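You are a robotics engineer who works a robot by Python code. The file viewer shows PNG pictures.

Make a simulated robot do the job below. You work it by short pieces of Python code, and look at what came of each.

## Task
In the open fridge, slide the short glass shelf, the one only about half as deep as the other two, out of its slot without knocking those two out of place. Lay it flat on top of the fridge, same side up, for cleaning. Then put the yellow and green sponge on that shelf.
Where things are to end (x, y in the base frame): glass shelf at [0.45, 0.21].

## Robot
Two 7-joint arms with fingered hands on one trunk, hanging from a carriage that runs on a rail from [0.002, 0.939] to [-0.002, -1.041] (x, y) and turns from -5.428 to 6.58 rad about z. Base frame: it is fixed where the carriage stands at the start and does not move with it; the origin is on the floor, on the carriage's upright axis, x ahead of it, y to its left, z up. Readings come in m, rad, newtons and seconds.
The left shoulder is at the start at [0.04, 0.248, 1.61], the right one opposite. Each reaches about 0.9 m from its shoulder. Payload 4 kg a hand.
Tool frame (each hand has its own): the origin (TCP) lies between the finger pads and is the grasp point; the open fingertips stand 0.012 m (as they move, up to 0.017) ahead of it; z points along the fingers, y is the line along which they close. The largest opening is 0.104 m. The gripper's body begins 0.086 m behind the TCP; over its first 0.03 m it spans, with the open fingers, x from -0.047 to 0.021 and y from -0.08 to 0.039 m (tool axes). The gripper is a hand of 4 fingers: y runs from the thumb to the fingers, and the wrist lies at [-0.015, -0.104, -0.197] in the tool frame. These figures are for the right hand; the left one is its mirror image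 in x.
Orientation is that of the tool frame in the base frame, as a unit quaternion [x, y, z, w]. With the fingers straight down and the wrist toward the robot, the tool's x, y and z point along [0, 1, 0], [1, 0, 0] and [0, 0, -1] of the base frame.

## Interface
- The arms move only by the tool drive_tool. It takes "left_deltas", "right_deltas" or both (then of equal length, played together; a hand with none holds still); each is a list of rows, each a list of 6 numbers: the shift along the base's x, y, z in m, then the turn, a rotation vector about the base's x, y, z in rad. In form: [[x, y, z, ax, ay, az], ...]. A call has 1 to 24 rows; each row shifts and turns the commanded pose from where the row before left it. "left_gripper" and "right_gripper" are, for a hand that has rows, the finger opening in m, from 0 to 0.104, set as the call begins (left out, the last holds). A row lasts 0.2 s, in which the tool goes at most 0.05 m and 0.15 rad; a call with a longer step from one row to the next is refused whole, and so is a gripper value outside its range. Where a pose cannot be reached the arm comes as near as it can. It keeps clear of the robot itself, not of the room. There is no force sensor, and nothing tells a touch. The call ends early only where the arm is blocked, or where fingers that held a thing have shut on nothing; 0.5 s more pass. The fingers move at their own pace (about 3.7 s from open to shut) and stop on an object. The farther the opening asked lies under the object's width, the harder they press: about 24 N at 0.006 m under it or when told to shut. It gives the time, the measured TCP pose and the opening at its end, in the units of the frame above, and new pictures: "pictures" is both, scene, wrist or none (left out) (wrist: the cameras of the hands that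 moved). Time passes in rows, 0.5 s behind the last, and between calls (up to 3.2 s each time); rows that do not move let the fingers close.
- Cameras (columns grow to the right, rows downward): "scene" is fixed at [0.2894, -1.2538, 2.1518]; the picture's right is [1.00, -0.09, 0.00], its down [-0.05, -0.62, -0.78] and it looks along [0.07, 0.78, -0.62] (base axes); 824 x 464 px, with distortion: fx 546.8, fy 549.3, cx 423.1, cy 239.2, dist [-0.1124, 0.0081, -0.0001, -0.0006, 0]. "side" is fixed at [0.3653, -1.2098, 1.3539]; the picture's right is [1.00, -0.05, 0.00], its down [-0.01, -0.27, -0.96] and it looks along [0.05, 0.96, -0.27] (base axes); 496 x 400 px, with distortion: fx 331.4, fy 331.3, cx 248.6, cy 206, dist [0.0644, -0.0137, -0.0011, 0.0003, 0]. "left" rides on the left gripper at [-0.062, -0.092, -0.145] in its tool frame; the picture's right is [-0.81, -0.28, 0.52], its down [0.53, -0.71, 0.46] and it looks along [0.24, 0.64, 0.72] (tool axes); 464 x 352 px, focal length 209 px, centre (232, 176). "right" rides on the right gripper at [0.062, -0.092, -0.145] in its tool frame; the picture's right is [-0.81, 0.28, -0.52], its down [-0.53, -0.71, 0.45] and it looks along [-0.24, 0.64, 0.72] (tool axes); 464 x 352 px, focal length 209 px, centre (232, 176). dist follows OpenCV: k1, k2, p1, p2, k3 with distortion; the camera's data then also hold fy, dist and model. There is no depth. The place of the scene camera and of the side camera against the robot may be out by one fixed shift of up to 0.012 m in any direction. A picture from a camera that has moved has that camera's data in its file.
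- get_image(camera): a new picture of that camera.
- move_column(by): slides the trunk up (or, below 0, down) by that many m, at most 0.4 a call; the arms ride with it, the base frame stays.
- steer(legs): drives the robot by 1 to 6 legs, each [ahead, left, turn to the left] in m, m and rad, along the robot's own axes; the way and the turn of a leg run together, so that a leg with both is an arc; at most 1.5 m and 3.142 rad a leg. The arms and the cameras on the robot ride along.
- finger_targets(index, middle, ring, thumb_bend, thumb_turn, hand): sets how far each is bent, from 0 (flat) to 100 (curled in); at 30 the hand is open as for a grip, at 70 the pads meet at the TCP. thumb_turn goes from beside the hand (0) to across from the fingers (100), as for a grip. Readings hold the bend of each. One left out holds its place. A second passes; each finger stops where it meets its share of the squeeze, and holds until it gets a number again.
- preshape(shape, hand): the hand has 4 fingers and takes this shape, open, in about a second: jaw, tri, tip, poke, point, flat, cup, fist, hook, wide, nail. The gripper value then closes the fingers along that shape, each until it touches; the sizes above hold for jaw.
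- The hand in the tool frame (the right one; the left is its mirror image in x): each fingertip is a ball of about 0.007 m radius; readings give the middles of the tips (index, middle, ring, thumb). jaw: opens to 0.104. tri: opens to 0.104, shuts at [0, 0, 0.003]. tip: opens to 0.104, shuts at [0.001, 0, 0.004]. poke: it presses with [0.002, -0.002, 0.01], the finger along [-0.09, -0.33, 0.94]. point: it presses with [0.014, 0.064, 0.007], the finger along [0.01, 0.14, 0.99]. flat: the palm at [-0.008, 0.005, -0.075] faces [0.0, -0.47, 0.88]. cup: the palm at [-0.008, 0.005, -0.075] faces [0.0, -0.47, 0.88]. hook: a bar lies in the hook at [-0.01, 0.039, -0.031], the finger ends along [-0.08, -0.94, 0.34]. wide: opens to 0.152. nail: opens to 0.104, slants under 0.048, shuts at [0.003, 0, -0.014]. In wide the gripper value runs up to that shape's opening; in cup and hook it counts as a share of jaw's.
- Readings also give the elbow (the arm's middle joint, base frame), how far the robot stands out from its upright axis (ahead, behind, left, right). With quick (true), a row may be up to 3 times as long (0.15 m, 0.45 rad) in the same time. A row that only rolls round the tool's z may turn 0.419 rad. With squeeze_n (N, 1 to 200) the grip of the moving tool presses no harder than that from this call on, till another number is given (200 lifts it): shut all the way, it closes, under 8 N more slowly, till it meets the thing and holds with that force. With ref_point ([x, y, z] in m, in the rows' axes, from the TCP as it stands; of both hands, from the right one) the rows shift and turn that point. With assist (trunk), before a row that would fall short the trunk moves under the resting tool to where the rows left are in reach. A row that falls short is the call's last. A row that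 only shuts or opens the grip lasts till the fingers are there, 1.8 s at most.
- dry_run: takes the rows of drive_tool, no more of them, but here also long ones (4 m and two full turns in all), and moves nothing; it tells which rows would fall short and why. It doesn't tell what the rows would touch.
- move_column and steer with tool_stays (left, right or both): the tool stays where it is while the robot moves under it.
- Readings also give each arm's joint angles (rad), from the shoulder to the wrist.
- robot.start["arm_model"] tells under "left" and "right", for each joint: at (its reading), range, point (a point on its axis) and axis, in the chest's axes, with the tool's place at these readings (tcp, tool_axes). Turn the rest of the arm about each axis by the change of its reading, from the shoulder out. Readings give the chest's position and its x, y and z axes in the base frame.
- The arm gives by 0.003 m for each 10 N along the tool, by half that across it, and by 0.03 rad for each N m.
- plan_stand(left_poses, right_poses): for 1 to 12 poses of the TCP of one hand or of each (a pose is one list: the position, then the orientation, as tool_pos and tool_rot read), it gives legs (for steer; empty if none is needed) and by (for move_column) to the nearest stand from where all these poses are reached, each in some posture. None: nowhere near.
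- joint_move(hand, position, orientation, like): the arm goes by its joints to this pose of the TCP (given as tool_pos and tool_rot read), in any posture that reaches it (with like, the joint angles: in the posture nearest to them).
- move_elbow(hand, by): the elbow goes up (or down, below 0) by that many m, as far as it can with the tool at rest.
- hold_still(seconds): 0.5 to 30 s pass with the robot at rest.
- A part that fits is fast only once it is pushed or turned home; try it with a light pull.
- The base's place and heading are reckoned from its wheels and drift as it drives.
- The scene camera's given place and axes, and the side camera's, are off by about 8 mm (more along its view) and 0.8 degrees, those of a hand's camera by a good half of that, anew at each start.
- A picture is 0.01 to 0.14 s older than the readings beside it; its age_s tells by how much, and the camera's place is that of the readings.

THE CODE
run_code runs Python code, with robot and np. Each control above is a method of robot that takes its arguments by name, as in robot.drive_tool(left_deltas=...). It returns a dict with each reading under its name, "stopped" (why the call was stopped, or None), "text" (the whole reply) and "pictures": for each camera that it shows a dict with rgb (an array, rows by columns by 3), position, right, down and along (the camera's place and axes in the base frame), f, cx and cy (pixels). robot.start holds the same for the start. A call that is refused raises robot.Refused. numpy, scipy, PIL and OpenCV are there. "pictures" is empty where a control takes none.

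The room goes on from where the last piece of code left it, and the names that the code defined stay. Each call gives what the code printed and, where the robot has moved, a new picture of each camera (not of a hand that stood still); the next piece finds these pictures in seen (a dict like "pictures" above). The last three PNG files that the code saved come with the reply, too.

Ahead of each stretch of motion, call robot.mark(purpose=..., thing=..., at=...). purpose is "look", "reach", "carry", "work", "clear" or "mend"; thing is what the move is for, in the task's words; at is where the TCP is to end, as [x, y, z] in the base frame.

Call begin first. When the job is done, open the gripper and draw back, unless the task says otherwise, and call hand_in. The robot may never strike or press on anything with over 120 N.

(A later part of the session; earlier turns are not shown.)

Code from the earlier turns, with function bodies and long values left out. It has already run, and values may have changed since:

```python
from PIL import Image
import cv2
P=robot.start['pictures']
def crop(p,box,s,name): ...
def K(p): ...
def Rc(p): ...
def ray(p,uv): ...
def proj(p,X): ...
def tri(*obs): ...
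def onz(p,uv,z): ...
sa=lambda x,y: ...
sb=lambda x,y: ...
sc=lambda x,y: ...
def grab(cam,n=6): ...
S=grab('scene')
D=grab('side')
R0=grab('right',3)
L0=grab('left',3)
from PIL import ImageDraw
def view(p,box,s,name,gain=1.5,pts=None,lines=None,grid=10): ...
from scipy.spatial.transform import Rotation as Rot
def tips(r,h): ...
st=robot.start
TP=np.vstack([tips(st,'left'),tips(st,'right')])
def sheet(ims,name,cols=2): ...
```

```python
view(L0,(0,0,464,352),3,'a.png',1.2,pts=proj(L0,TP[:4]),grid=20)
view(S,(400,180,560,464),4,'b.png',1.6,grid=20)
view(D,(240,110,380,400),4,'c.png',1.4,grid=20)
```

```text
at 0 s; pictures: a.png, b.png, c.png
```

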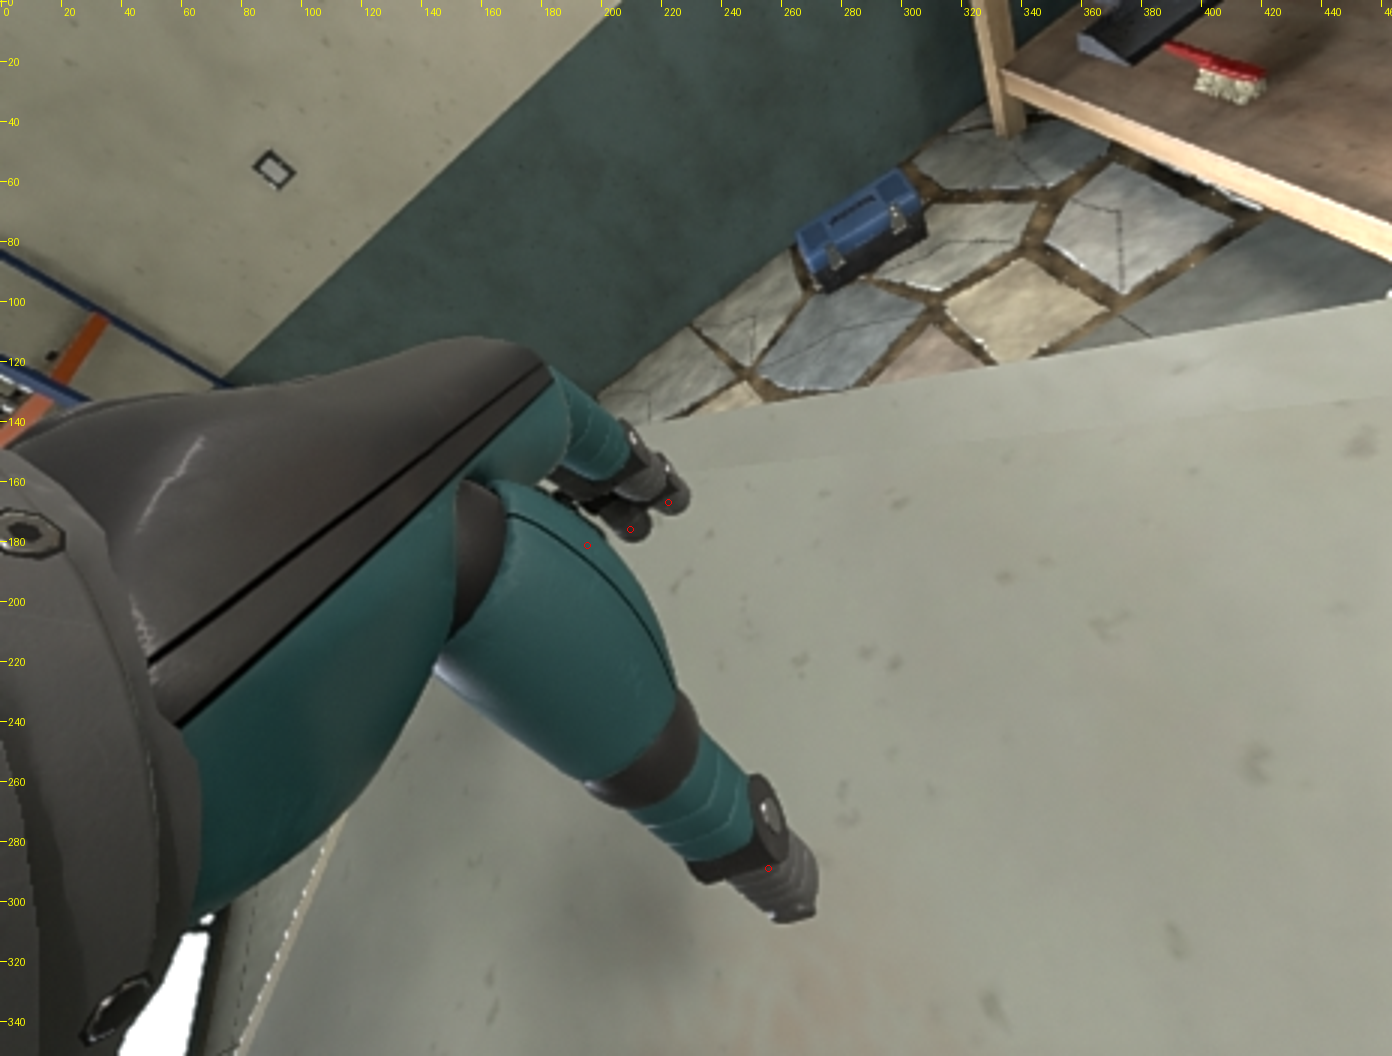

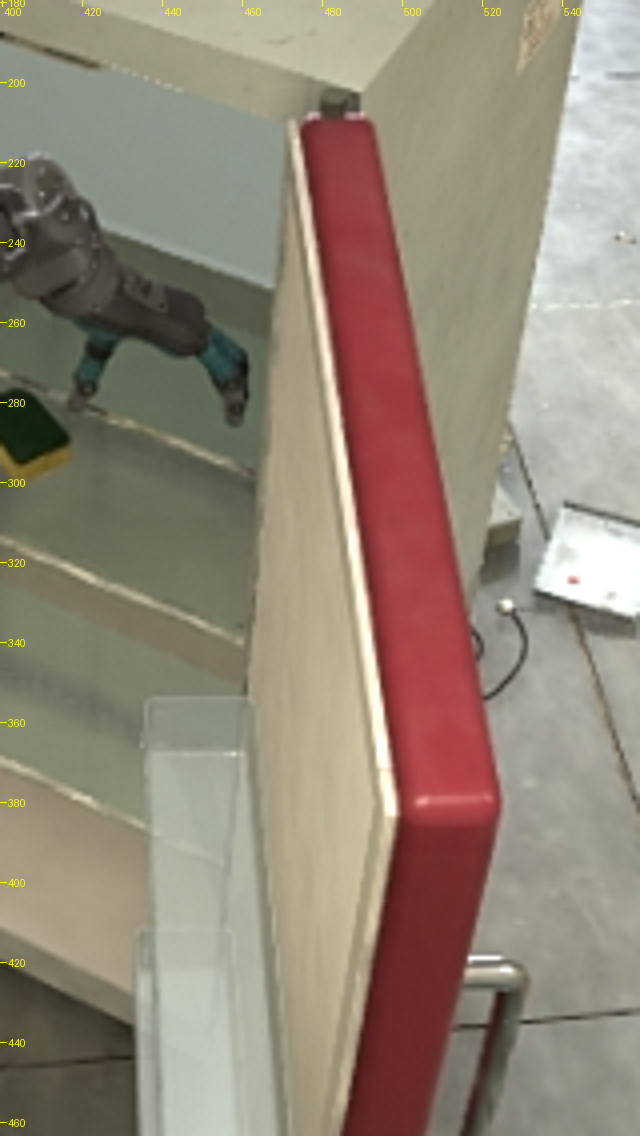

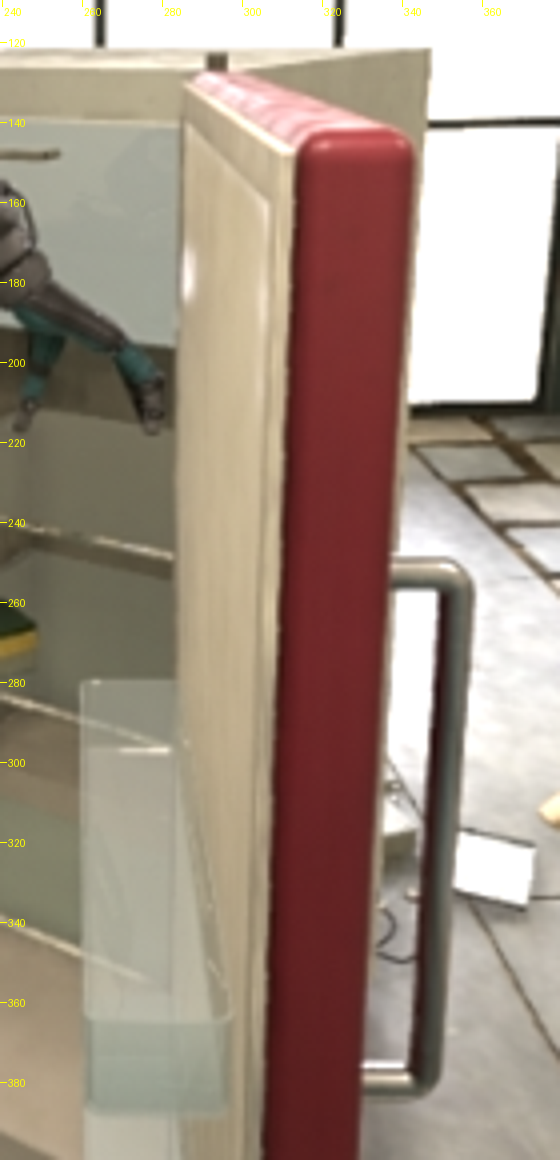

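```python
from scipy.optimize import least_squares
V=lambda b0,b1,s:(lambda x,y:(b0+x/s-.5,b1+y/s-.5))
s1=V(310,80,5);s2=V(335,255,7);d1=V(180,205,7);d2=V(170,110,7);r1=V(0,40,4);l1=V(0,0,3)
M0=dict(ox=.1,oy=.25,yaw=-.65,W=.55,Dp=.55,H=1.3,t=.04,tt=.05,zf=.07,zb=0.0,z1=.8,z2=.6,z3=.35,w1=.09,w2=.09,w3=.02,b1=.45,b2=.45,b3=.24,sl=.043,zz=1.03,wz=.05)
def F(m,u,w,z):
    c,s=np.cos(m['yaw']),np.sin(m['yaw']); return np.array([m['ox']+c*u-s*w,m['oy']+s*u+c*w,z])
# (cam, pixel, expr, free axis or None, sigma)
OB=[('S',s1(62,350),'0,0,H',None,.6),('S',s1(903,613),'W,0,H',None,.7),('S',s1(1227,202),'W,Dp,H',None,.7),('S',s1(612,53),'0,Dp,H',0,.6),
('S',s1(118,433),'t,0,H-tt',None,.7),('S',s1(805,653),'W,0,H-tt',0,.7),('S',s1(213,657),'t,wz,zz',None,1),
('S',s2(156,660),'sl,w3,z3',None,.6),('S',s2(710,920),'.4,w3,z3',0,.4),('S',s2(850,987),'W-sl,w3,z3',None,1.5),('S',s2(205,313),'sl,w2,z2',None,.6),('S',s2(880,600),'.5,w2,z2',0,.4),
('S',s2(322,77),'.1,w1,z1',0,.4),('S',s2(860,290),'.4,w1,z1',0,.4),('S',s2(163,945),'t,0,zf',None,.8),('S',s2(690,1217),'.4,0,zf',0,.7),('S',s2(122,987),'0,0,zb',None,1),('S',s2(690,1275),'.4,0,zb',0,.7),
('S',s2(430,478),'.1,b3,z3',0,.7),('S',s2(880,672),'.4,b3,z3',0,.7),
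('D',d1(183,192),'sl,w1,z1',None,.7),('D',d1(720,308),'.4,w1,z1',0,.4),('D',d1(720,88),'.3,b1,z1',0,.6),('D',d1(500,53),'.1,b1,z1',0,.6),('D',d1(176,482),'sl,w2,z2',None,.7),('D',d1(470,567),'.3,w2,z2',0,.4),('D',d1(720,352),'.3,b2,z2',0,.6),
('D',d1(126,825),'sl,w3,z3',None,.6),('D',d1(560,1003),'.4,w3,z3',0,.4),('D',d1(315,692),'sl,b3,z3',None,1),('D',d1(555,775),'.3,b3,z3',0,.7),('D',d1(128,1160),'t,0,zf',None,.8),('D',d1(540,1355),'.4,0,zf',0,.7),('D',d1(92,1222),'0,0,zb',None,1),('D',d1(370,1362),'.3,0,zb',0,.7),
('D',d2(1243,83),'W,Dp,H',None,.6),('D',d2(500,118),'.3,0,H',0,.5),('D',d2(800,124),'.5,0,H',0,.5),('D',d2(330,201),'.2,0,H-tt',0,.5),('D',d2(800,214),'.5,0,H-tt',0,.5),('D',d2(195,531),'t,wz,zz',None,1),('D',d2(795,610),'.5,wz,zz',0,.6),
('R',r1(750,493),'W-sl,w1,z1',None,.8),('R',r1(0,712),'.25,w1,z1',0,.7),('R',r1(628,662),'W-sl,w2,z2',None,.7),('R',r1(0,912),'.2,w2,z2',0,.6),('R',r1(598,831),'W-sl,w3,z3',None,.6),('R',r1(0,1147),'.1,w3,z3',0,.6),('R',r1(492,621),'W-sl,b3,z3',None,.8),('R',r1(0,785),'.1,b3,z3',0,.8),
('R',r1(393,198),'W-sl,b2,z2',None,.8),('R',r1(0,203),'.3,b2,z2',0,.8),('R',r1(1102,133),'W-t,wz,zz',None,4),('R',r1(0,66),'.3,wz,zz',0,3),('R',r1(0,1222),'.1,0,zf',0,.8),('R',r1(550,900),'W-t,0,zf',None,1.5),('R',r1(1000,560),'W-t,0,.8',2,1.5),
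('L',l1(645,426),'W,.4,H',1,.8),('L',l1(1385,299),'W,0.05,H',1,.8),('L',l1(335,822),'.4,Dp,H',0,3),('L',l1(232,1055),'.2,Dp,H',0,3)]
KN=[('S',(469.9,121.4),TP[3],.6),('S',(507.8,121.6),TP[0],.6),('S',(418.8,279.9),TP[7],.6),('S',(458,283.7),TP[6],.6),
('D',(283.7,106.5),TP[3],.6),('D',(311.8,106.4),TP[0],.7),('D',(244.7,215.3),TP[7],.6),('D',(277.5,216.3),TP[6],.7),
('R',r1(975,500),TP[4],2),('R',r1(1026,535),TP[5],2),('L',l1(670,494),TP[0],2),('L',l1(630,521),TP[1],2)]
CAM={'S':S,'D':D,'R':R0,'L':L0}; GRP={'S':0,'D':1,'R':2,'L':3}
def corr(p,c):
    q=dict(p);R=Rc(p);R2=Rot.from_rotvec(c[3:]).as_matrix()@R
    q['position']=np.array(p['position'])+R.T@c[:3];q['right'],q['down'],q['along']=R2;return q
def fit(verbose=True):
    global M,CC
    keys=list(M0)
    def res(x,det=False):
        m=dict(zip(keys,x));cc=x[len(keys):].reshape(4,6);C={k:corr(p,cc[GRP[k]]) for k,p in CAM.items()};r=[];dd=[]
        for c,uv,e,ax,sg in OB:
            f=np.array(eval(e,{'np':np},m),float);a=proj(C[c],F(m,*f))[0]
            if ax is None: q=list((a-uv)/sg)
            else:
                g=f.copy();g[ax]+=.02
                o,v=ray(C[c],uv);A=F(m,*f)-o;B=F(m,*g)-o;n=np.cross(A,B);n/=np.linalg.norm(n);q=[n@v*C[c]['f']/sg]
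            r+=q;dd.append((c,e,np.round(q,1)))
        for c,uv,X,sg in KN:
            q=list((proj(C[c],X)[0]-uv)/sg);r+=q;dd.append((c,'kn',np.round(q,1)))
        for i in range(4):
            sp,sr=(.009,.012) if i<2 else (.003,.006)
            r+=list(cc[i,:3]/sp)+list(cc[i,3:]/sr)
        return dd if det else np.array(r)
    o=least_squares(res,np.r_[[M0[k] for k in keys],np.zeros(24)],loss='soft_l1',x_scale=.01)
    sd=np.sqrt(np.diag(np.linalg.pinv(o.jac.T@o.jac)))
    M=dict(zip(keys,o.x));CC=o.x[len(keys):].reshape(4,6)
    print({k:(round(M[k],4),round(s,4)) for k,s in zip(keys,sd)});print(CC.round(4),o.cost)
    for d in res(o.x,True):
        if np.abs(d[2]).max()>1.5: print(d)
fit()
```

```text
{'ox': (np.float64(0.1239), np.float64(0.0022)), 'oy': (np.float64(0.2318), np.float64(0.0032)), 'yaw': (np.float64(-0.6009), np.float64(0.004)), 'W': (np.float64(0.5599), np.float64(0.0031)), 'Dp': (np.float64(0.5568), np.float64(0.0048)), 'H': (np.float64(1.2996), np.float64(0.0014)), 't': (np.float64(0.0382), np.float64(0.0027)), 'tt': (np.float64(0.0454), np.float64(0.0016)), 'zf': (np.float64(0.0978), np.float64(0.0071)), 'zb': (np.float64(0.0266), np.float64(0.0072)), 'z1': (np.float64(0.8055), np.float64(0.0029)), 'z2': (np.float64(0.586), np.float64(0.0042)), 'z3': (np.float64(0.3523), np.float64(0.0057)), 'w1': (np.float64(0.0978), np.float64(0.0023)), 'w2': (np.float64(0.0976), np.float64(0.0026)), 'w3': (np.float64(0.0254), np.float64(0.0028)), 'b1': (np.float64(0.4858), np.float64(0.0101)), 'b2': (np.float64(0.4884), np.float64(0.006)), 'b3': (np.float64(0.2325), np.float64(0.0038)), 'sl': (np.float64(0.0371), np.float64(0.0028)), 'zz': (np.float64(1.0342), np.float64(0.0025)), 'wz': (np.float64(0.0741), np.float64(0.0034))}
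[[-0.0042  0.0062  0.0021  0.0121 -0.0126  0.004 ]
 [-0.0036  0.0072  0.0004 -0.0001  0.0051 -0.014 ]
 [-0.0012  0.0014 -0.0002  0.0016  0.0045  0.0047]
 [-0.0001  0.0025  0.0004  0.0008 -0.0001 -0.0003]] 20.200287684300758
('S', 'W-sl,w3,z3', array([3.7, 1.6]))
('D', 'sl,w1,z1', array([-3.7, -0.5]))
('D', 'sl,b3,z3', array([-1.6, -0.9]))
at 0 s; pictures: none, as the robot has not moved
```

```python
np.set_printoptions(suppress=True,precision=4,linewidth=150)
Sc,Dc,Rc0,Lc0=[corr(CAM[k],CC[GRP[k]]) for k in 'SDRL']
def toF(X):
    c,s=np.cos(M['yaw']),np.sin(M['yaw']);d=np.array(X)[...,:2]-[M['ox'],M['oy']]
    return np.stack([c*d[...,0]+s*d[...,1],-s*d[...,0]+c*d[...,1],np.array(X)[...,2]],-1)
def T(name,*o):
    X,r=tri(*o);print(name,X,'F',toF(X),r);return X
s3=V(400,180,4);d3=V(240,110,4)
T('upper bin top far inner',(Sc,s2(710,695)),(Dc,d1(561,526)))
T('upper bin bottom far inner',(Sc,s2(710,796)),(Dc,d1(561,652)))
T('lower bin top far inner',(Sc,s2(693,1100)),(Rc0,r1(684,1045)))
T('lower bin top far door',(Sc,s2(862,1098)),(Rc0,r1(750,925)))
T('door top near inner',(Sc,s3(388,812)),(Dc,d3(285,152)))
T('door top far inner',(Sc,s3(290,122)),(Dc,d3(184,85)))
for n,a,b in [('sp L',s2(406,192),d1(349,401)),('sp back',s2(488,151),d1(423,382)),('sp R',s2(580,245),d1(486,430)),('sp front',s2(490,292),d1(412,452))]: T(n,(Sc,a),(Dc,b))
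for z in (.7,.75,.8): print('upper bin near',onz(Dc,d1(568,1115),z),onz(Dc,d1(828,1115),z))
for z in (.3,.35,.4): print('lower bin edge',onz(Rc0,r1(684,1045),z),onz(Rc0,r1(1050,1245),z))
print('wall floor',[onz(Sc,p,0) for p in [(218,460),(243,335),(265,230)]],onz(Dc,(125,340),0))
view(S,(140,0,400,300),4,'a.png',1.6,grid=20)
view(D,(0,0,250,400),3,'b.png',1.6,grid=20)
view(R0,(130,230,400,352),5,'c.png',1.,grid=20)
```

```text
upper bin top far inner [ 0.4437 -0.1676  0.7869] F [ 0.4896 -0.1487  0.7869] [0.0004, 0.0004]
upper bin bottom far inner [ 0.4439 -0.1724  0.7199] F [ 0.4925 -0.1525  0.7199] [0.0015, 0.0015]
lower bin top far inner [ 0.4446 -0.1597  0.4531] F [ 0.4859 -0.1416  0.4531] [0.0008, 0.0008]
lower bin top far door [ 0.5308 -0.1691  0.4573] F [ 0.5623 -0.1007  0.4573] [0.0, 0.0]
door top near inner [ 0.4929 -0.6486  1.2888] F [ 0.8021 -0.5176  1.2888] [0.0008, 0.0008]
door top far inner [ 0.536  -0.0998  1.2884] F [ 0.5274 -0.0406  1.2884] [0.0008, 0.0008]
sp L [0.3298 0.3455 0.6184] F [0.1056 0.2102 0.6184] [0.0005, 0.0005]
sp back [0.382  0.3794 0.6155] F [0.1294 0.2676 0.6155] [0.0021, 0.0021]
sp R [0.4268 0.2983 0.6143] F [0.2122 0.2261 0.6143] [0.0, 0.0]
sp front [0.3733 0.2626 0.6169] F [0.1883 0.1664 0.6169] [0.0003, 0.0003]
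upper bin near [ 0.4209 -0.465   0.7   ] [ 0.5194 -0.4709  0.7   ]
upper bin near [ 0.4163 -0.5227  0.75  ] [ 0.5072 -0.5281  0.75  ]
upper bin near [ 0.4117 -0.5804  0.8   ] [ 0.495  -0.5854  0.8   ]
lower bin edge [ 0.4618 -0.2029  0.3   ] [ 0.4352 -0.6155  0.3   ]
lower bin edge [ 0.4559 -0.1888  0.35  ] [ 0.431  -0.5763  0.35  ]
lower bin edge [ 0.4501 -0.1747  0.4   ] [ 0.4267 -0.5372  0.4   ]
wall floor [array([-0.4485, -0.0373,  0.    ]), array([-0.4414,  0.6606,  0.    ]), array([-0.4364,  1.5327,  0.    ])] [-0.3332  0.6057  0.    ]
at 0 s; pictures: a.png, b.png, c.png
```

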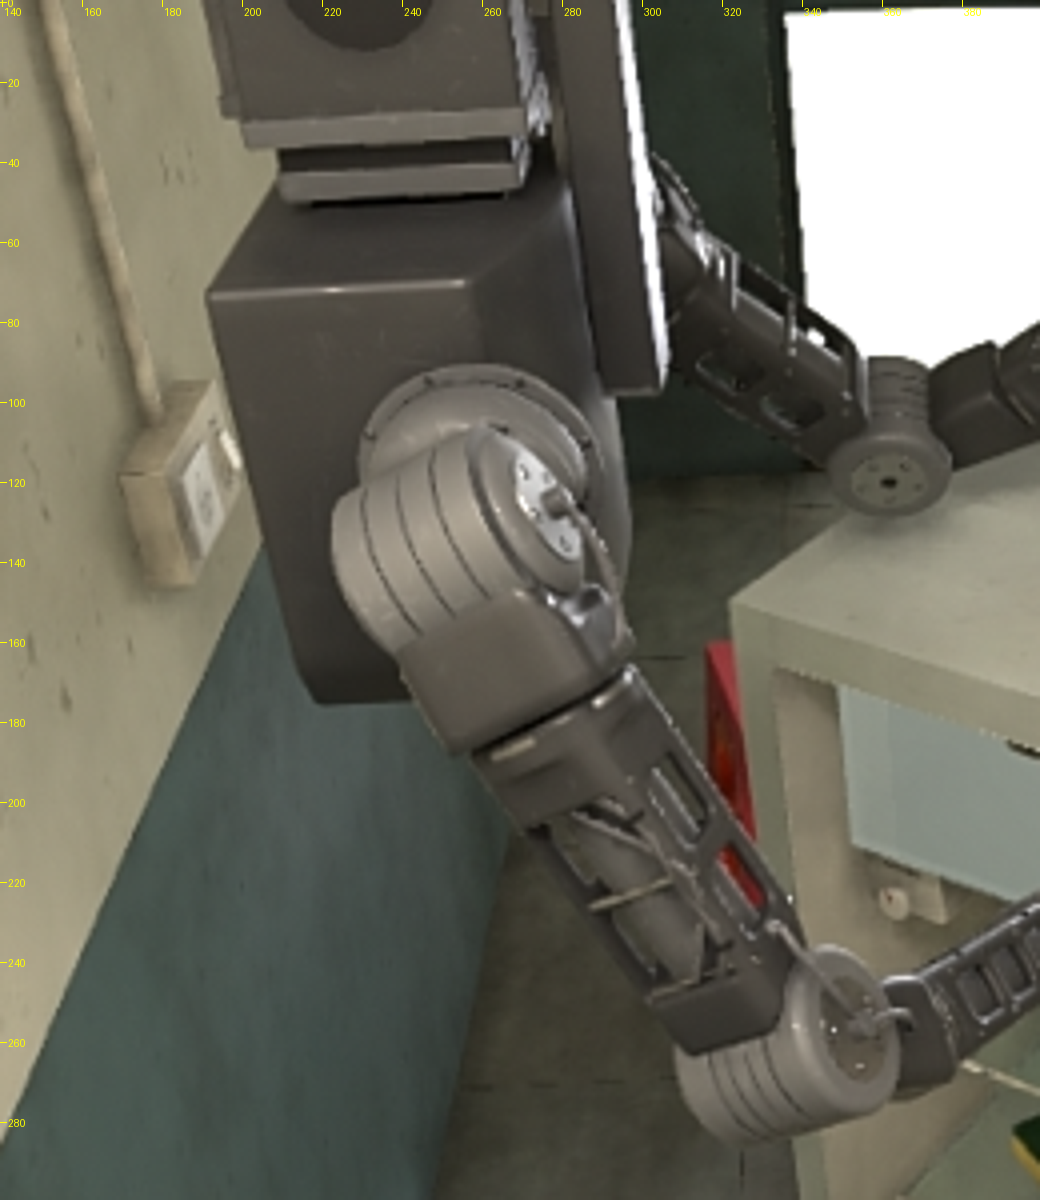

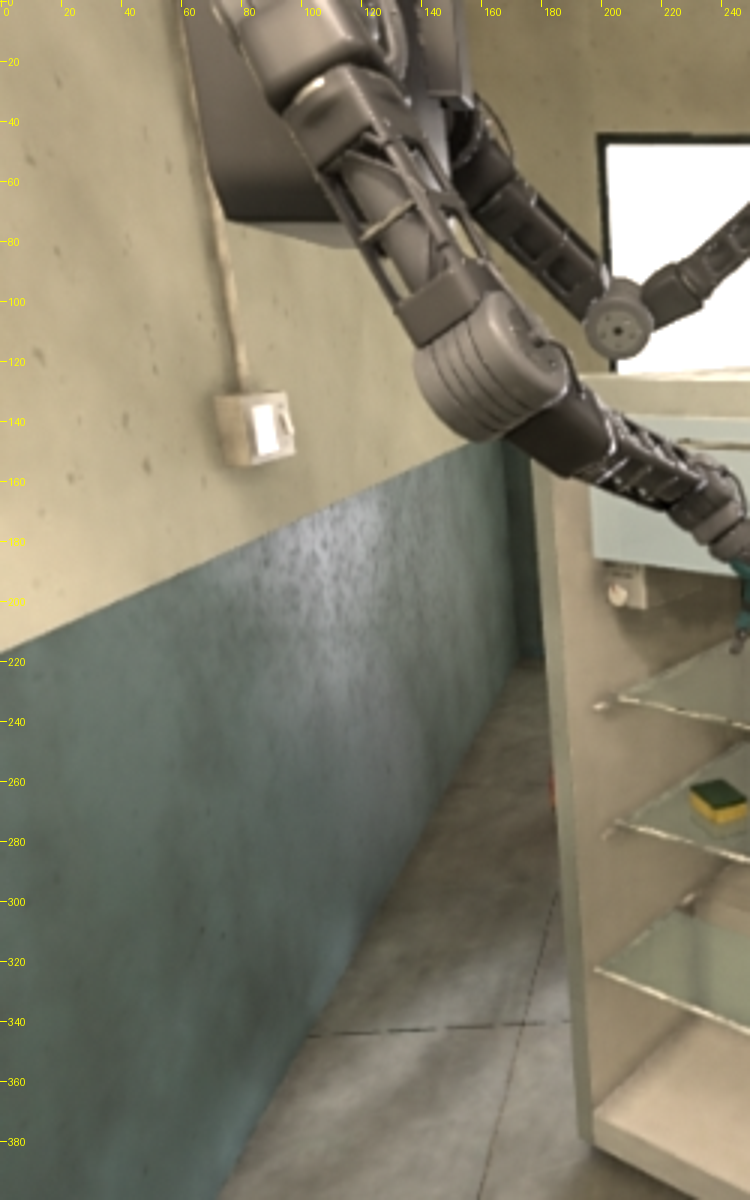

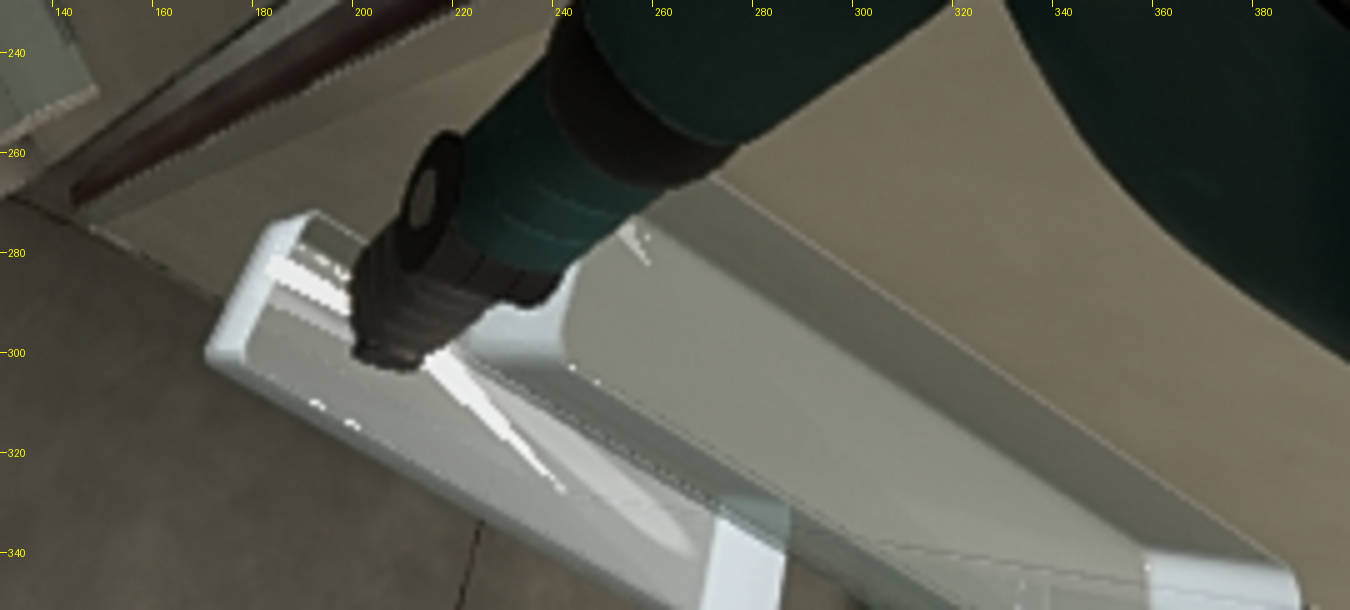

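```python
AM=st['arm_model']
def rod(a,t):
    a=np.asarray(a,float);a=a/np.linalg.norm(a);Kx=np.array([[0,-a[2],a[1]],[a[2],0,-a[0]],[-a[1],a[0],0]]);return np.eye(3)+np.sin(t)*Kx+(1-np.cos(t))*Kx@Kx
def fk(h,q,base):
    a=AM[h];R=rod([0,0,1],base[3]);t=np.array(base[:3],float);pts=[];axs=[]
    for i in range(7):
        p=np.array(a['point'][i]);pts.append(R@p+t);axs.append(R@np.array(a['axis'][i]))
        Ri=rod(a['axis'][i],q[i]-a['at'][i]);t=t+R@(p-Ri@p);R=R@Ri
    return R@np.array(a['tcp'])+t,R@np.array(a['tool_axes']).T,np.array(pts),np.array(axs)
def ik(h,p,R,q0,base,it=60,qn=None,kn=0.):
    q=np.array(q0,float);rg=np.array(AM[h]['range'])
    for k in range(it):
        x,Rx,pts,axs=fk(h,q,base);e=np.r_[p-x,.3*Rot.from_matrix(R@Rx.T).as_rotvec()]
        if np.linalg.norm(e)<1e-4 and (qn is None or k>25): break
        J=np.vstack([np.cross(axs,x-pts).T,.3*axs.T]);Ji=J.T@np.linalg.inv(J@J.T+1e-4*np.eye(6));dq=Ji@e
        if qn is not None and k<25: dq+=(np.eye(7)-Ji@J)@(qn-q)*kn
        dq*=min(1,.3/np.abs(dq).max());q=np.clip(q+dq,rg[:,0]+.02,rg[:,1]-.02)
    return q,np.linalg.norm(e)
def base_of(r): 
    a=np.array(r['chest axes']);return np.r_[r['chest position'],np.arctan2(a[0][1],a[0][0])]
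U=F(M,1,0,0)-F(M,0,0,0);Wd=F(M,0,1,0)-F(M,0,0,0);Z=np.array([0,0,1.])
def sdbox(P,lo,hi):
    c=(np.array(lo)+hi)/2;e=(np.array(hi)-lo)/2;d=np.abs(P-c)-e
    return np.linalg.norm(np.maximum(d,0),axis=-1)+np.minimum(d.max(-1),0)
dd=np.array([.4929-.536,-.6486+.0998,0]);dd/=np.linalg.norm(dd);dn=np.array([dd[1],-dd[0],0])
def obst(X):
    f=toF(X);g=np.stack([(X-[.536,-.0998,0])@dd,(X-[.536,-.0998,0])@dn,X[:,2]],-1);m=M
    return {'wall':X[:,0]+.435,'sock':sdbox(X,[-.45,.15,1.13],[-.37,.5,1.32]),'L':sdbox(f,[0,0,0],[.04,.56,1.3]),'R':sdbox(f,[.52,0,0],[.56,.56,1.3]),'top':sdbox(f,[0,0,1.25],[.56,.56,m['H']]),'bot':sdbox(f,[0,0,0],[.56,.56,.1]),
    'frz':sdbox(f,[0,.065,1.03],[.56,.56,1.3]),'s1':sdbox(f,[0,.09,.797],[.56,.5,.812]),'s2':sdbox(f,[0,.09,.578],[.56,.5,.59]),
    'door':sdbox(g,[-.005,-.06,.03],[.56,.008,1.3]),'bin1':sdbox(g,[.065,0,.38],[.5,.09,.46]),'bin2':sdbox(g,[.065,0,.715],[.5,.09,.795])}
def spheres(h,q,base,fing=True):
    x,R,pts,_=fk(h,q,base);sg=1 if h=='right' else -1;o=[]
    for t in np.linspace(0,1,6): o.append((pts[1]*(1-t)+pts[3]*t,.06,'up'))
    for t in np.linspace(0,1,8): o.append((pts[3]*(1-t)+pts[5]*t,.06-.018*t,'fore'))
    L=[([-.015,-.07,-.153],.04,'wr'),([-.012,-.035,-.125],.035,'palm'),([-.012,.01,-.095],.03,'palm'),([.062,-.092,-.145],.025,'cam')]
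    if fing: L+=[([.006,.059,.003],.009,'f'),([-.028,.06,0],.009,'f'),([0,-.06,.002],.009,'th'),([-.011,.058,-.045],.022,'f')]
    for p,r,n in L: o.append((x+R@(np.array(p)*[sg,1,1]),r,n))
    return o
def clear(h,q,base,fing=True):
    o=spheres(h,q,base,fing);X=np.array([a[0] for a in o]);r=np.array([a[1] for a in o]);best=(9,)
    for k,d in obst(X).items():
        i=np.argmin(d-r)
        if d[i]-r[i]<best[0]: best=(round(float(d[i]-r[i]),3),k,o[i][2])
    return best
def Rup(pitch=0,yaw=0):  # palm up; pitch>0 fingers up
    R=np.array([U,-Z,Wd]).T; return rod(Z,yaw)@rod(U,pitch)@R
pose=lambda p,R:[float(v) for v in np.r_[p,Rot.from_matrix(R).as_quat()]]
b0=base_of(st)
for h in('left','right'): print(fk(h,st[h+'_joint angles'],b0)[0],clear(h,st[h+'_joint angles'],b0))
r=robot.plan_stand(left_poses=[pose(F(M,.15,w,.352),Rup()) for w in(.08,-.18)],right_poses=[pose(F(M,.39,w,.352),Rup()) for w in(.08,-.18)]);print(r['text'])
r=robot.dry_run(right_deltas=[[-.1,-.1,0,0,0,0]]);print(r)
rng=np.random.default_rng(0)
b=[0,-.42,.89,.97]
for h,u in(('left',.15),('right',.39)):
    rg=np.array(AM[h]['range'])
    for k in range(10):
        q0=np.r_[.4,.3,-.3,1,rng.uniform(rg[4:,0],rg[4:,1])]
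        q,e=ik(h,F(M,u,.08,.352),Rup(.1),q0,b)
        if e<1e-3: print(h,q.round(2),fk(h,q,b)[2][3].round(2),clear(h,q,b))
```

```text
[0.6405 0.2486 1.3684] (0.018, 'frz', 'up')
[ 0.4584 -0.0317  0.9803] (0.019, 'R', 'f')
legs: [[-0.0003, -0.15, 0.0], [0.0, 0.0, 0.524]]
by: -0.7
{'stopped': None, 'text': 'every row is in reach\nright fingertips at the last pose, as now bent (base frame): [[0.416, -0.126, 0.978], [0.417, -0.143, 0.977], [0.417, -0.16, 0.981], [0.299, -0.132, 0.979]]', 'every row is in reach': '', 'right fingertips at the last pose, as now bent (base frame)': [[0.416, -0.126, 0.978], [0.417, -0.143, 0.977], [0.417, -0.16, 0.981], [0.299, -0.132, 0.979]], 'pictures': {}}
left [ 0.36 -0.18 -0.15  0.77 -1.09 -0.27 -2.05] [-0.05 -0.17  0.6 ] (0.063, 'L', 'cam')
left [ 0.36 -0.31  0.15  0.77  1.97  0.16  0.86] [-0.03 -0.19  0.61] (0.063, 'L', 'cam')
left [ 0.36 -0.26  0.02  0.77 -1.15 -0.21 -2.18] [-0.04 -0.18  0.61] (0.063, 'L', 'cam')
left [ 0.4  -0.07 -0.44  0.77  2.16  0.37  1.28] [-0.07 -0.14  0.6 ] (0.063, 'L', 'cam')
right [ 0.36 -0.13 -0.24  0.79 -1.02 -0.29 -2.03] [ 0.27 -0.38  0.6 ] (0.049, 'door', 'cam')
right [ 0.37 -0.36  0.3   0.79 -1.   -0.11 -2.6 ] [ 0.22 -0.35  0.61] (0.049, 'door', 'cam')
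right [ 0.59  0.15 -1.13  0.79 -0.64 -0.56 -1.47] [ 0.35 -0.38  0.63] (0.038, 'bin2', 'up')
right [ 0.63  0.17 -1.23  0.79 -0.6  -0.58 -1.41] [ 0.36 -0.38  0.63] (0.031, 'bin2', 'up')
right [ 0.39 -0.05 -0.44  0.79  2.19  0.36  1.25] [ 0.29 -0.39  0.6 ] (0.049, 'door', 'cam')
right [ 0.54  0.12 -0.96  0.79 -0.72 -0.52 -1.56] [ 0.34 -0.39  0.62] (0.042, 'bin1', 'fore')
right [ 0.37 -0.13 -0.26  0.79 -1.02 -0.3  -2.02] [ 0.27 -0.38  0.6 ] (0.049, 'door', 'cam')
at 0 s; pictures: scene, side
```

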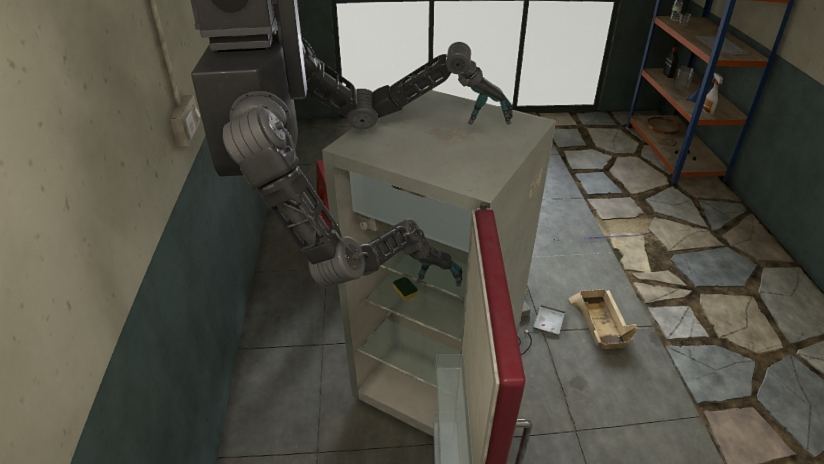

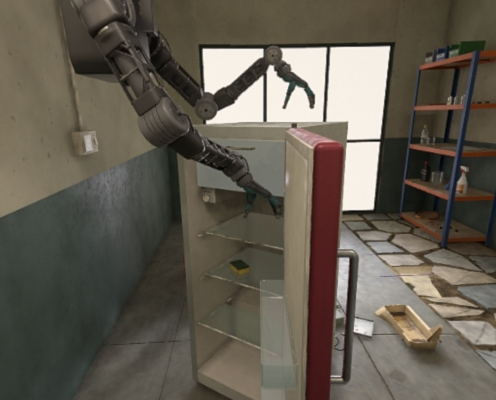

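```python
def ik2(h,p,R,q0,base,q2=.3,it=80):
    q=np.array(q0,float);rg=np.array(AM[h]['range'])
    for k in range(it):
        x,Rx,pts,axs=fk(h,q,base);e=np.r_[p-x,.3*Rot.from_matrix(R@Rx.T).as_rotvec()]
        J=np.vstack([np.cross(axs,x-pts).T,.3*axs.T]);Ji=J.T@np.linalg.inv(J@J.T+1e-5*np.eye(6));dq=Ji@e
        if k<it-12:
            n=np.linalg.svd(J)[2][-1];w=np.array([0,1,.06,0,0,0,0]);g=np.zeros(7);g[1]=q2-q[1];g[2]=-.3-q[2]
            dq+=n*np.clip((n*w)@g/((n*w)@n+.01),-.1,.1)
        dq*=min(1,.3/max(np.abs(dq).max(),1e-9));q=np.clip(q+dq,rg[:,0]+.02,rg[:,1]-.02)
        if np.abs(dq).max()<1e-3: break
    return q,np.linalg.norm(e)
qup=np.array([.4,.2,-.7,1.,-.8,-.6,-1.7])
def keys(u): return [(F(M,u,.08,.352),.885),(F(M,u-.07,-.19,.352),.885),(F(M,u-.07,-.19,.7),1.23),(F(M,u-.07,-.19,1.34),1.63),(F(M,u,-.02,1.305),1.63)]
for y in(-.25,-.32,-.39,-.46):
  for th in(.6,.75,.9,1.05):
    out=[]
    for h,u in(('left',.18),('right',.38)):
        o=[]
        for p,z in keys(u):
            b=[0,y,z,th];q,e=ik2(h,p,Rup(.05),qup,b);rg=np.array(AM[h]['range'])
            o.append((clear(h,q,b,False),round(e,3),round(min((q-rg[:,0]).min(),(rg[:,1]-q).min()),2),round(abs(q[5]),2)))
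        out.append((min(a[0] for a in o),float(max(a[1] for a in o)),float(min(a[2] for a in o)),float(min(a[3] for a in o))))
    print(y,th,out)
```

```text
-0.25 0.6 [((0.032, 'wall', 'up'), 0.016, 0.02, 1.01), ((0.056, 'door', 'cam'), 0.023, 0.02, 0.43)]
-0.25 0.75 [((0.029, 'wall', 'up'), 0.005, 0.02, 0.99), ((0.056, 'door', 'cam'), 0.051, 0.02, 0.49)]
-0.25 0.9 [((0.032, 'wall', 'up'), 0.0, 0.04, 0.9), ((0.056, 'door', 'cam'), 0.075, 0.02, 0.51)]
-0.25 1.05 [((0.039, 'wall', 'up'), 0.0, 0.07, 0.81), ((0.056, 'bin1', 'fore'), 0.092, 0.02, 0.51)]
-0.32 0.6 [((0.024, 'wall', 'up'), 0.072, 0.02, 0.87), ((0.056, 'bin1', 'fore'), 0.0, 0.15, 0.47)]
-0.32 0.75 [((0.03, 'wall', 'up'), 0.048, 0.02, 0.84), ((0.05, 'bin1', 'fore'), 0.0, 0.09, 0.54)]
-0.32 0.9 [((0.04, 'wall', 'up'), 0.02, 0.02, 0.77), ((0.049, 'bin1', 'fore'), 0.001, 0.03, 0.56)]
-0.32 1.05 [((0.051, 'wall', 'up'), 0.0, 0.04, 0.71), ((0.049, 'bin1', 'fore'), 0.023, 0.02, 0.57)]
-0.39 0.6 [((0.026, 'wall', 'up'), 0.099, 0.02, 0.73), ((0.03, 'door', 'cam'), 0.037, 0.02, 0.21)]
-0.39 0.75 [((0.04, 'wall', 'up'), 0.06, 0.02, 0.71), ((0.056, 'bin1', 'fore'), 0.0, 0.27, 0.45)]
-0.39 0.9 [((0.054, 'wall', 'up'), 0.017, 0.02, 0.66), ((0.047, 'bin1', 'fore'), 0.0, 0.2, 0.56)]
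-0.39 1.05 [((0.065, 'wall', 'up'), 0.0, 0.06, 0.61), ((0.044, 'bin1', 'fore'), 0.0, 0.13, 0.6)]
-0.46 0.6 [((0.042, 'wall', 'up'), 0.079, 0.02, 0.59), ((-0.031, 'bin1', 'cam'), 0.149, 0.04, 0.21)]
-0.46 0.75 [((0.06, 'wall', 'up'), 0.031, 0.02, 0.57), ((-0.008, 'door', 'cam'), 0.107, 0.12, 0.25)]
-0.46 0.9 [((0.073, 'wall', 'up'), 0.0, 0.05, 0.52), ((0.042, 'door', 'cam'), 0.014, 0.18, 0.3)]
-0.46 1.05 [((0.072, 'L', 'cam'), 0.009, 0.15, 0.27), ((0.046, 'bin2', 'up'), 0.0, 0.31, 0.54)]
at 0 s; pictures: none, as the robot has not moved
```

```python
y,th=-.43,1.0
for h,u in(('left',.18),('right',.37)):
    for p,z in keys(u):
        b=[0,y,z,th];q,e=ik2(h,p,Rup(.05),qup,b);print(h,q.round(2),round(e,3),fk(h,q,b)[2][3].round(2),clear(h,q,b,False))
for t in np.linspace(0,1,11):
    b=[0,y*t,1.609,th*t];print(round(t,1),[clear(h,st[h+'_joint angles'],b) for h in('left','right')])
for h in('left','right'): print(toF(fk(h,st[h+'_joint angles'],b)[0]))
```

```text
left [ 0.64  0.02 -1.09  0.66 -0.56 -0.53 -1.6 ] 0.0 [-0.06 -0.1   0.63] (0.079, 'L', 'cam')
left [-0.35  0.28 -0.55  1.72 -0.88 -0.59 -1.96] 0.0 [-0.3  -0.29  0.58] (0.08, 'wall', 'up')
left [-0.35  0.28 -0.55  1.73 -0.87 -0.59 -1.97] 0.0 [-0.3  -0.29  0.92] (0.079, 'wall', 'up')
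left [-0.38  0.29 -0.5   2.44 -0.45 -1.13 -2.56] 0.0 [-0.3  -0.3   1.33] (0.071, 'wall', 'up')
left [ 0.3   0.27 -0.76  1.83 -0.3  -1.16 -2.28] 0.0 [-0.18 -0.13  1.33] (0.084, 'top', 'palm')
right [ 0.57  0.12 -1.    0.8  -0.55 -0.57 -1.66] 0.0 [ 0.34 -0.38  0.62] (0.049, 'bin2', 'up')
right [-0.07  0.22 -0.97  1.55 -0.95 -0.96 -1.68] 0.0 [ 0.27 -0.56  0.56] (0.1, 'bin2', 'up')
right [-0.08  0.22 -0.97  1.56 -0.95 -0.97 -1.69] 0.0 [ 0.27 -0.56  0.91] (0.122, 'bin2', 'up')
right [ 0.    0.25 -0.98  2.24 -0.67 -1.47 -2.21] 0.001 [ 0.29 -0.55  1.31] (0.144, 'door', 'up')
right [ 0.21  0.28 -0.66  1.89 -0.32 -1.15 -2.33] 0.0 [ 0.34 -0.49  1.32] (0.084, 'top', 'palm')
0.0 [(0.018, 'frz', 'up'), (0.019, 'R', 'f')]
0.1 [(0.018, 'frz', 'up'), (0.022, 'R', 'f')]
0.2 [(0.018, 'frz', 'up'), (0.029, 'R', 'f')]
0.3 [(0.019, 'L', 'up'), (0.033, 'frz', 'f')]
0.4 [(0.023, 'L', 'up'), (0.035, 'frz', 'f')]
0.5 [(0.048, 'top', 'up'), (0.041, 'frz', 'f')]
0.6 [(0.056, 'frz', 'f'), (0.051, 'frz', 'f')]
0.7 [(0.056, 'frz', 'f'), (0.066, 'frz', 'f')]
0.8 [(0.056, 'frz', 'f'), (0.086, 'frz', 'f')]
0.9 [(0.056, 'frz', 'f'), (0.079, 'door', 'up')]
1.0 [(0.056, 'L', 'f'), (0.075, 'door', 'up')]
[0.0049 0.0173 1.3684]
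[ 0.2905 -0.1562  0.9803]
at 0 s; pictures: none, as the robot has not moved
```

```python
cur=st
def show(r):
    b=base_of(r);print('t',r['time'],'stopped',r['stopped'],'base',b,r['robot x, y, heading'],r['trunk travel left (down, up)'])
    for h in('left','right'):
        R=Rot.from_quat(r[h+'_tool_rot']).as_matrix();RF=np.array([U,Wd,Z])@R
        print(h,'F',toF(r[h+'_tool_pos']),'y',RF[:,1].round(3),'z',RF[:,2].round(3),'open',r[h+'_gripper_width'],'\n   q',r[h+'_joint angles'],'elb',r[h+'_elbow'],clear(h,r[h+'_joint angles'],b))
def leg(y,th):
    x0,y0,t0=cur['robot x, y, heading'];dt=th-t0;d=np.array([0.002*(y-y0),y-y0,0]);k=1 if abs(dt)<1e-6 else (dt/2)/np.sin(dt/2)
    v=k*rod(Z,-t0-dt/2)@d;return [float(v[0]),float(v[1]),float(dt)]
robot.mark(purpose='reach',thing='short glass shelf',at=[float(v) for v in F(M,.37,.08,.352)])
cur=robot.steer(legs=[leg(-.13,.28)]);show(cur)
if cur['stopped'] is None and abs(cur['robot x, y, heading'][1]+.13)<.015:
    cur=robot.steer(legs=[leg(-.43,1.0)]);show(cur)
print(cur['text'])
```

```text
t 1.5 stopped None base [-0.0001 -0.1275  1.6099  0.2817] [-0.0019, -0.1246, 0.286] [-0.732, 0.031]
left F [0.3151 0.2868 1.3699] y [0.636 0.772 0.   ] z [ 0.  0. -1.] open 0.1038 
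   q [0.639, 0.319, -0.234, 1.674, 0.307, -1.59, 0.255] elb [0.1452, 0.2704, 1.3789] (0.019, 'L', 'up')
right F [ 0.416  -0.0314  0.9803] y [ 0.636  0.772 -0.002] z [-0.    -0.002 -1.   ] open 0.1036 
   q [0.445, 0.309, -1.299, 1.328, -0.136, -0.983, 1.386] elb [0.2655, -0.3786, 1.327] (0.034, 'R', 'f')
t 4.0 stopped None base [-0.001  -0.433   1.6101  0.9829] [-0.0063, -0.4358, 0.987] [-0.732, 0.031]
left F [0.0161 0.0194 1.3701] y [-0.012  1.     0.001] z [ 0.002  0.001 -1.   ] open 0.1038 
   q [0.639, 0.318, -0.234, 1.674, 0.307, -1.59, 0.255] elb [-0.1481, -0.0375, 1.3796] (0.058, 'frz', 'f')
right F [ 0.2987 -0.1607  0.9803] y [-0.014  1.     0.001] z [ 0.002  0.001 -1.   ] open 0.1036 
   q [0.445, 0.309, -1.299, 1.328, -0.136, -0.983, 1.386] elb [0.3669, -0.4567, 1.3256] (0.076, 'door', 'up')
time: 4.0
left_tool_pos: [0.1482, 0.2387, 1.3701]
left_tool_rot: [0.29, 0.957, 0.0, 0.001]
left_gripper_width: 0.1038
left_shape: jaw
left_bend: [30.0, 30.0, 30.0, 30.0, 97.0]
left_fingertips: [[-0.0061, 0.0581, 0.0028], [0.0116, 0.0592, 0.0042], [0.0274, 0.06, -0.0005], [0.0003, -0.059, 0.0015]]
left_joint angles: [0.639, 0.318, -0.234, 1.674, 0.307, -1.59, 0.255]
left_elbow: [-0.1481, -0.0375, 1.3796]
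right_tool_pos: [0.2794, -0.0696, 0.9803]
right_tool_rot: [0.289, 0.957, 0.0, 0.001]
right_gripper_width: 0.1036
right_shape: jaw
right_bend: [30.0, 30.0, 30.0, 30.0, 97.0]
right_fingertips: [[0.0061, 0.0579, 0.0031], [-0.0107, 0.0581, 0.0035], [-0.0278, 0.0594, 0.0], [0.0004, -0.0587, 0.0017]]
right_joint angles: [0.445, 0.309, -1.299, 1.328, -0.136, -0.983, 1.386]
right_elbow: [0.3669, -0.4567, 1.3256]
trunk travel left (down, up): [-0.732, 0.031]
robot x, y, heading: [-0.0063, -0.4358, 0.987]
stands out: [0.717, 0.094, 0.412, 0.396]
chest position: [-0.001, -0.433, 1.6101]
chest axes: [[0.5546, 0.8321, 0.0001], [-0.8321, 0.5546, -0.0001], [-0.0001, 0.0, 1.0]]
at 4 s; pictures: scene, right, left, side
```

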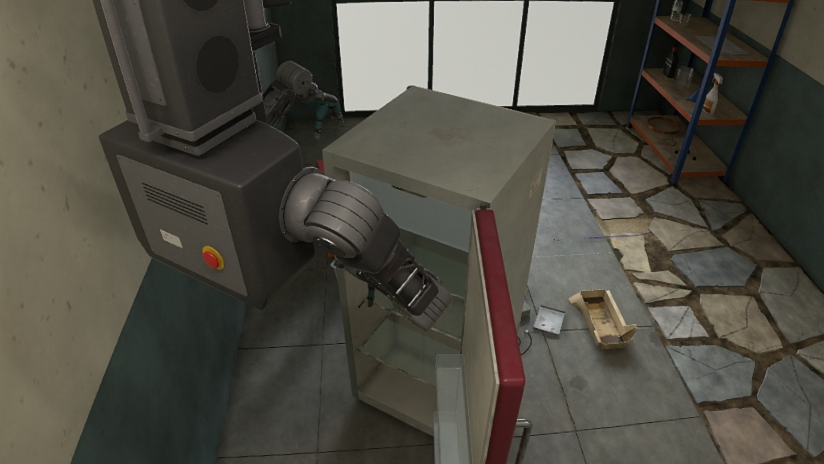

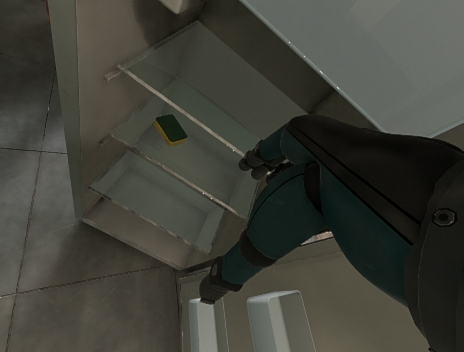

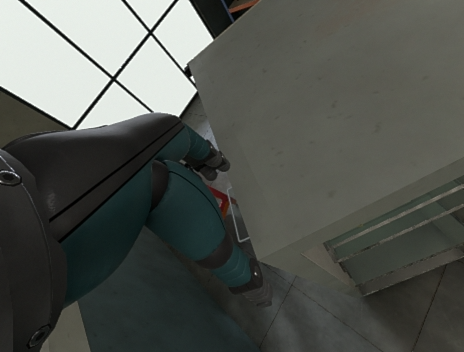

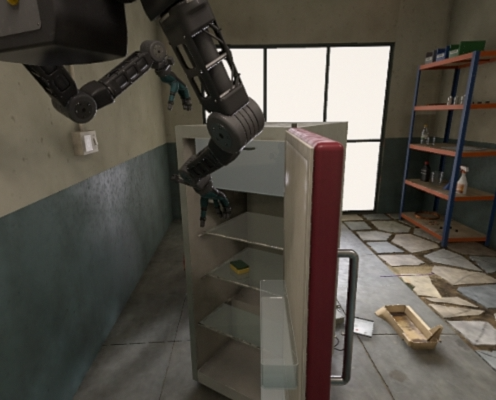

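```python
R1=grab('right',4);L1=grab('left',4)
def seg(p,a,b,n=12):
    X=np.linspace(a,b,n);ok=(X-p['position'])@p['along']>.02
    return proj(p,X[ok]) if ok.sum()>1 else []
def corners(m):
    E=['0,0,H','W,0,H','W,Dp,H','0,Dp,H','t,0,zf','W-t,0,zf','t,0,H-tt']+[f'{u},{w}{i},z{i}' for i in'123' for u in('sl','W-sl') for w in'wb']
    return np.array([F(m,*eval(e,{},dict(m))) for e in E])
def cpts(p,g):
    q=corr(p,CC[g]);X=corners(M);return proj(q,X[(X-q['position'])@q['along']>.02])
view(R1,(60,10,290,290),5,'a.png',2.2,pts=cpts(R1,2),grid=20)
view(L1,(170,0,464,320),4,'b.png',1.8,pts=cpts(L1,3),grid=20)
```

```text
at 4 s; pictures: a.png, b.png
```

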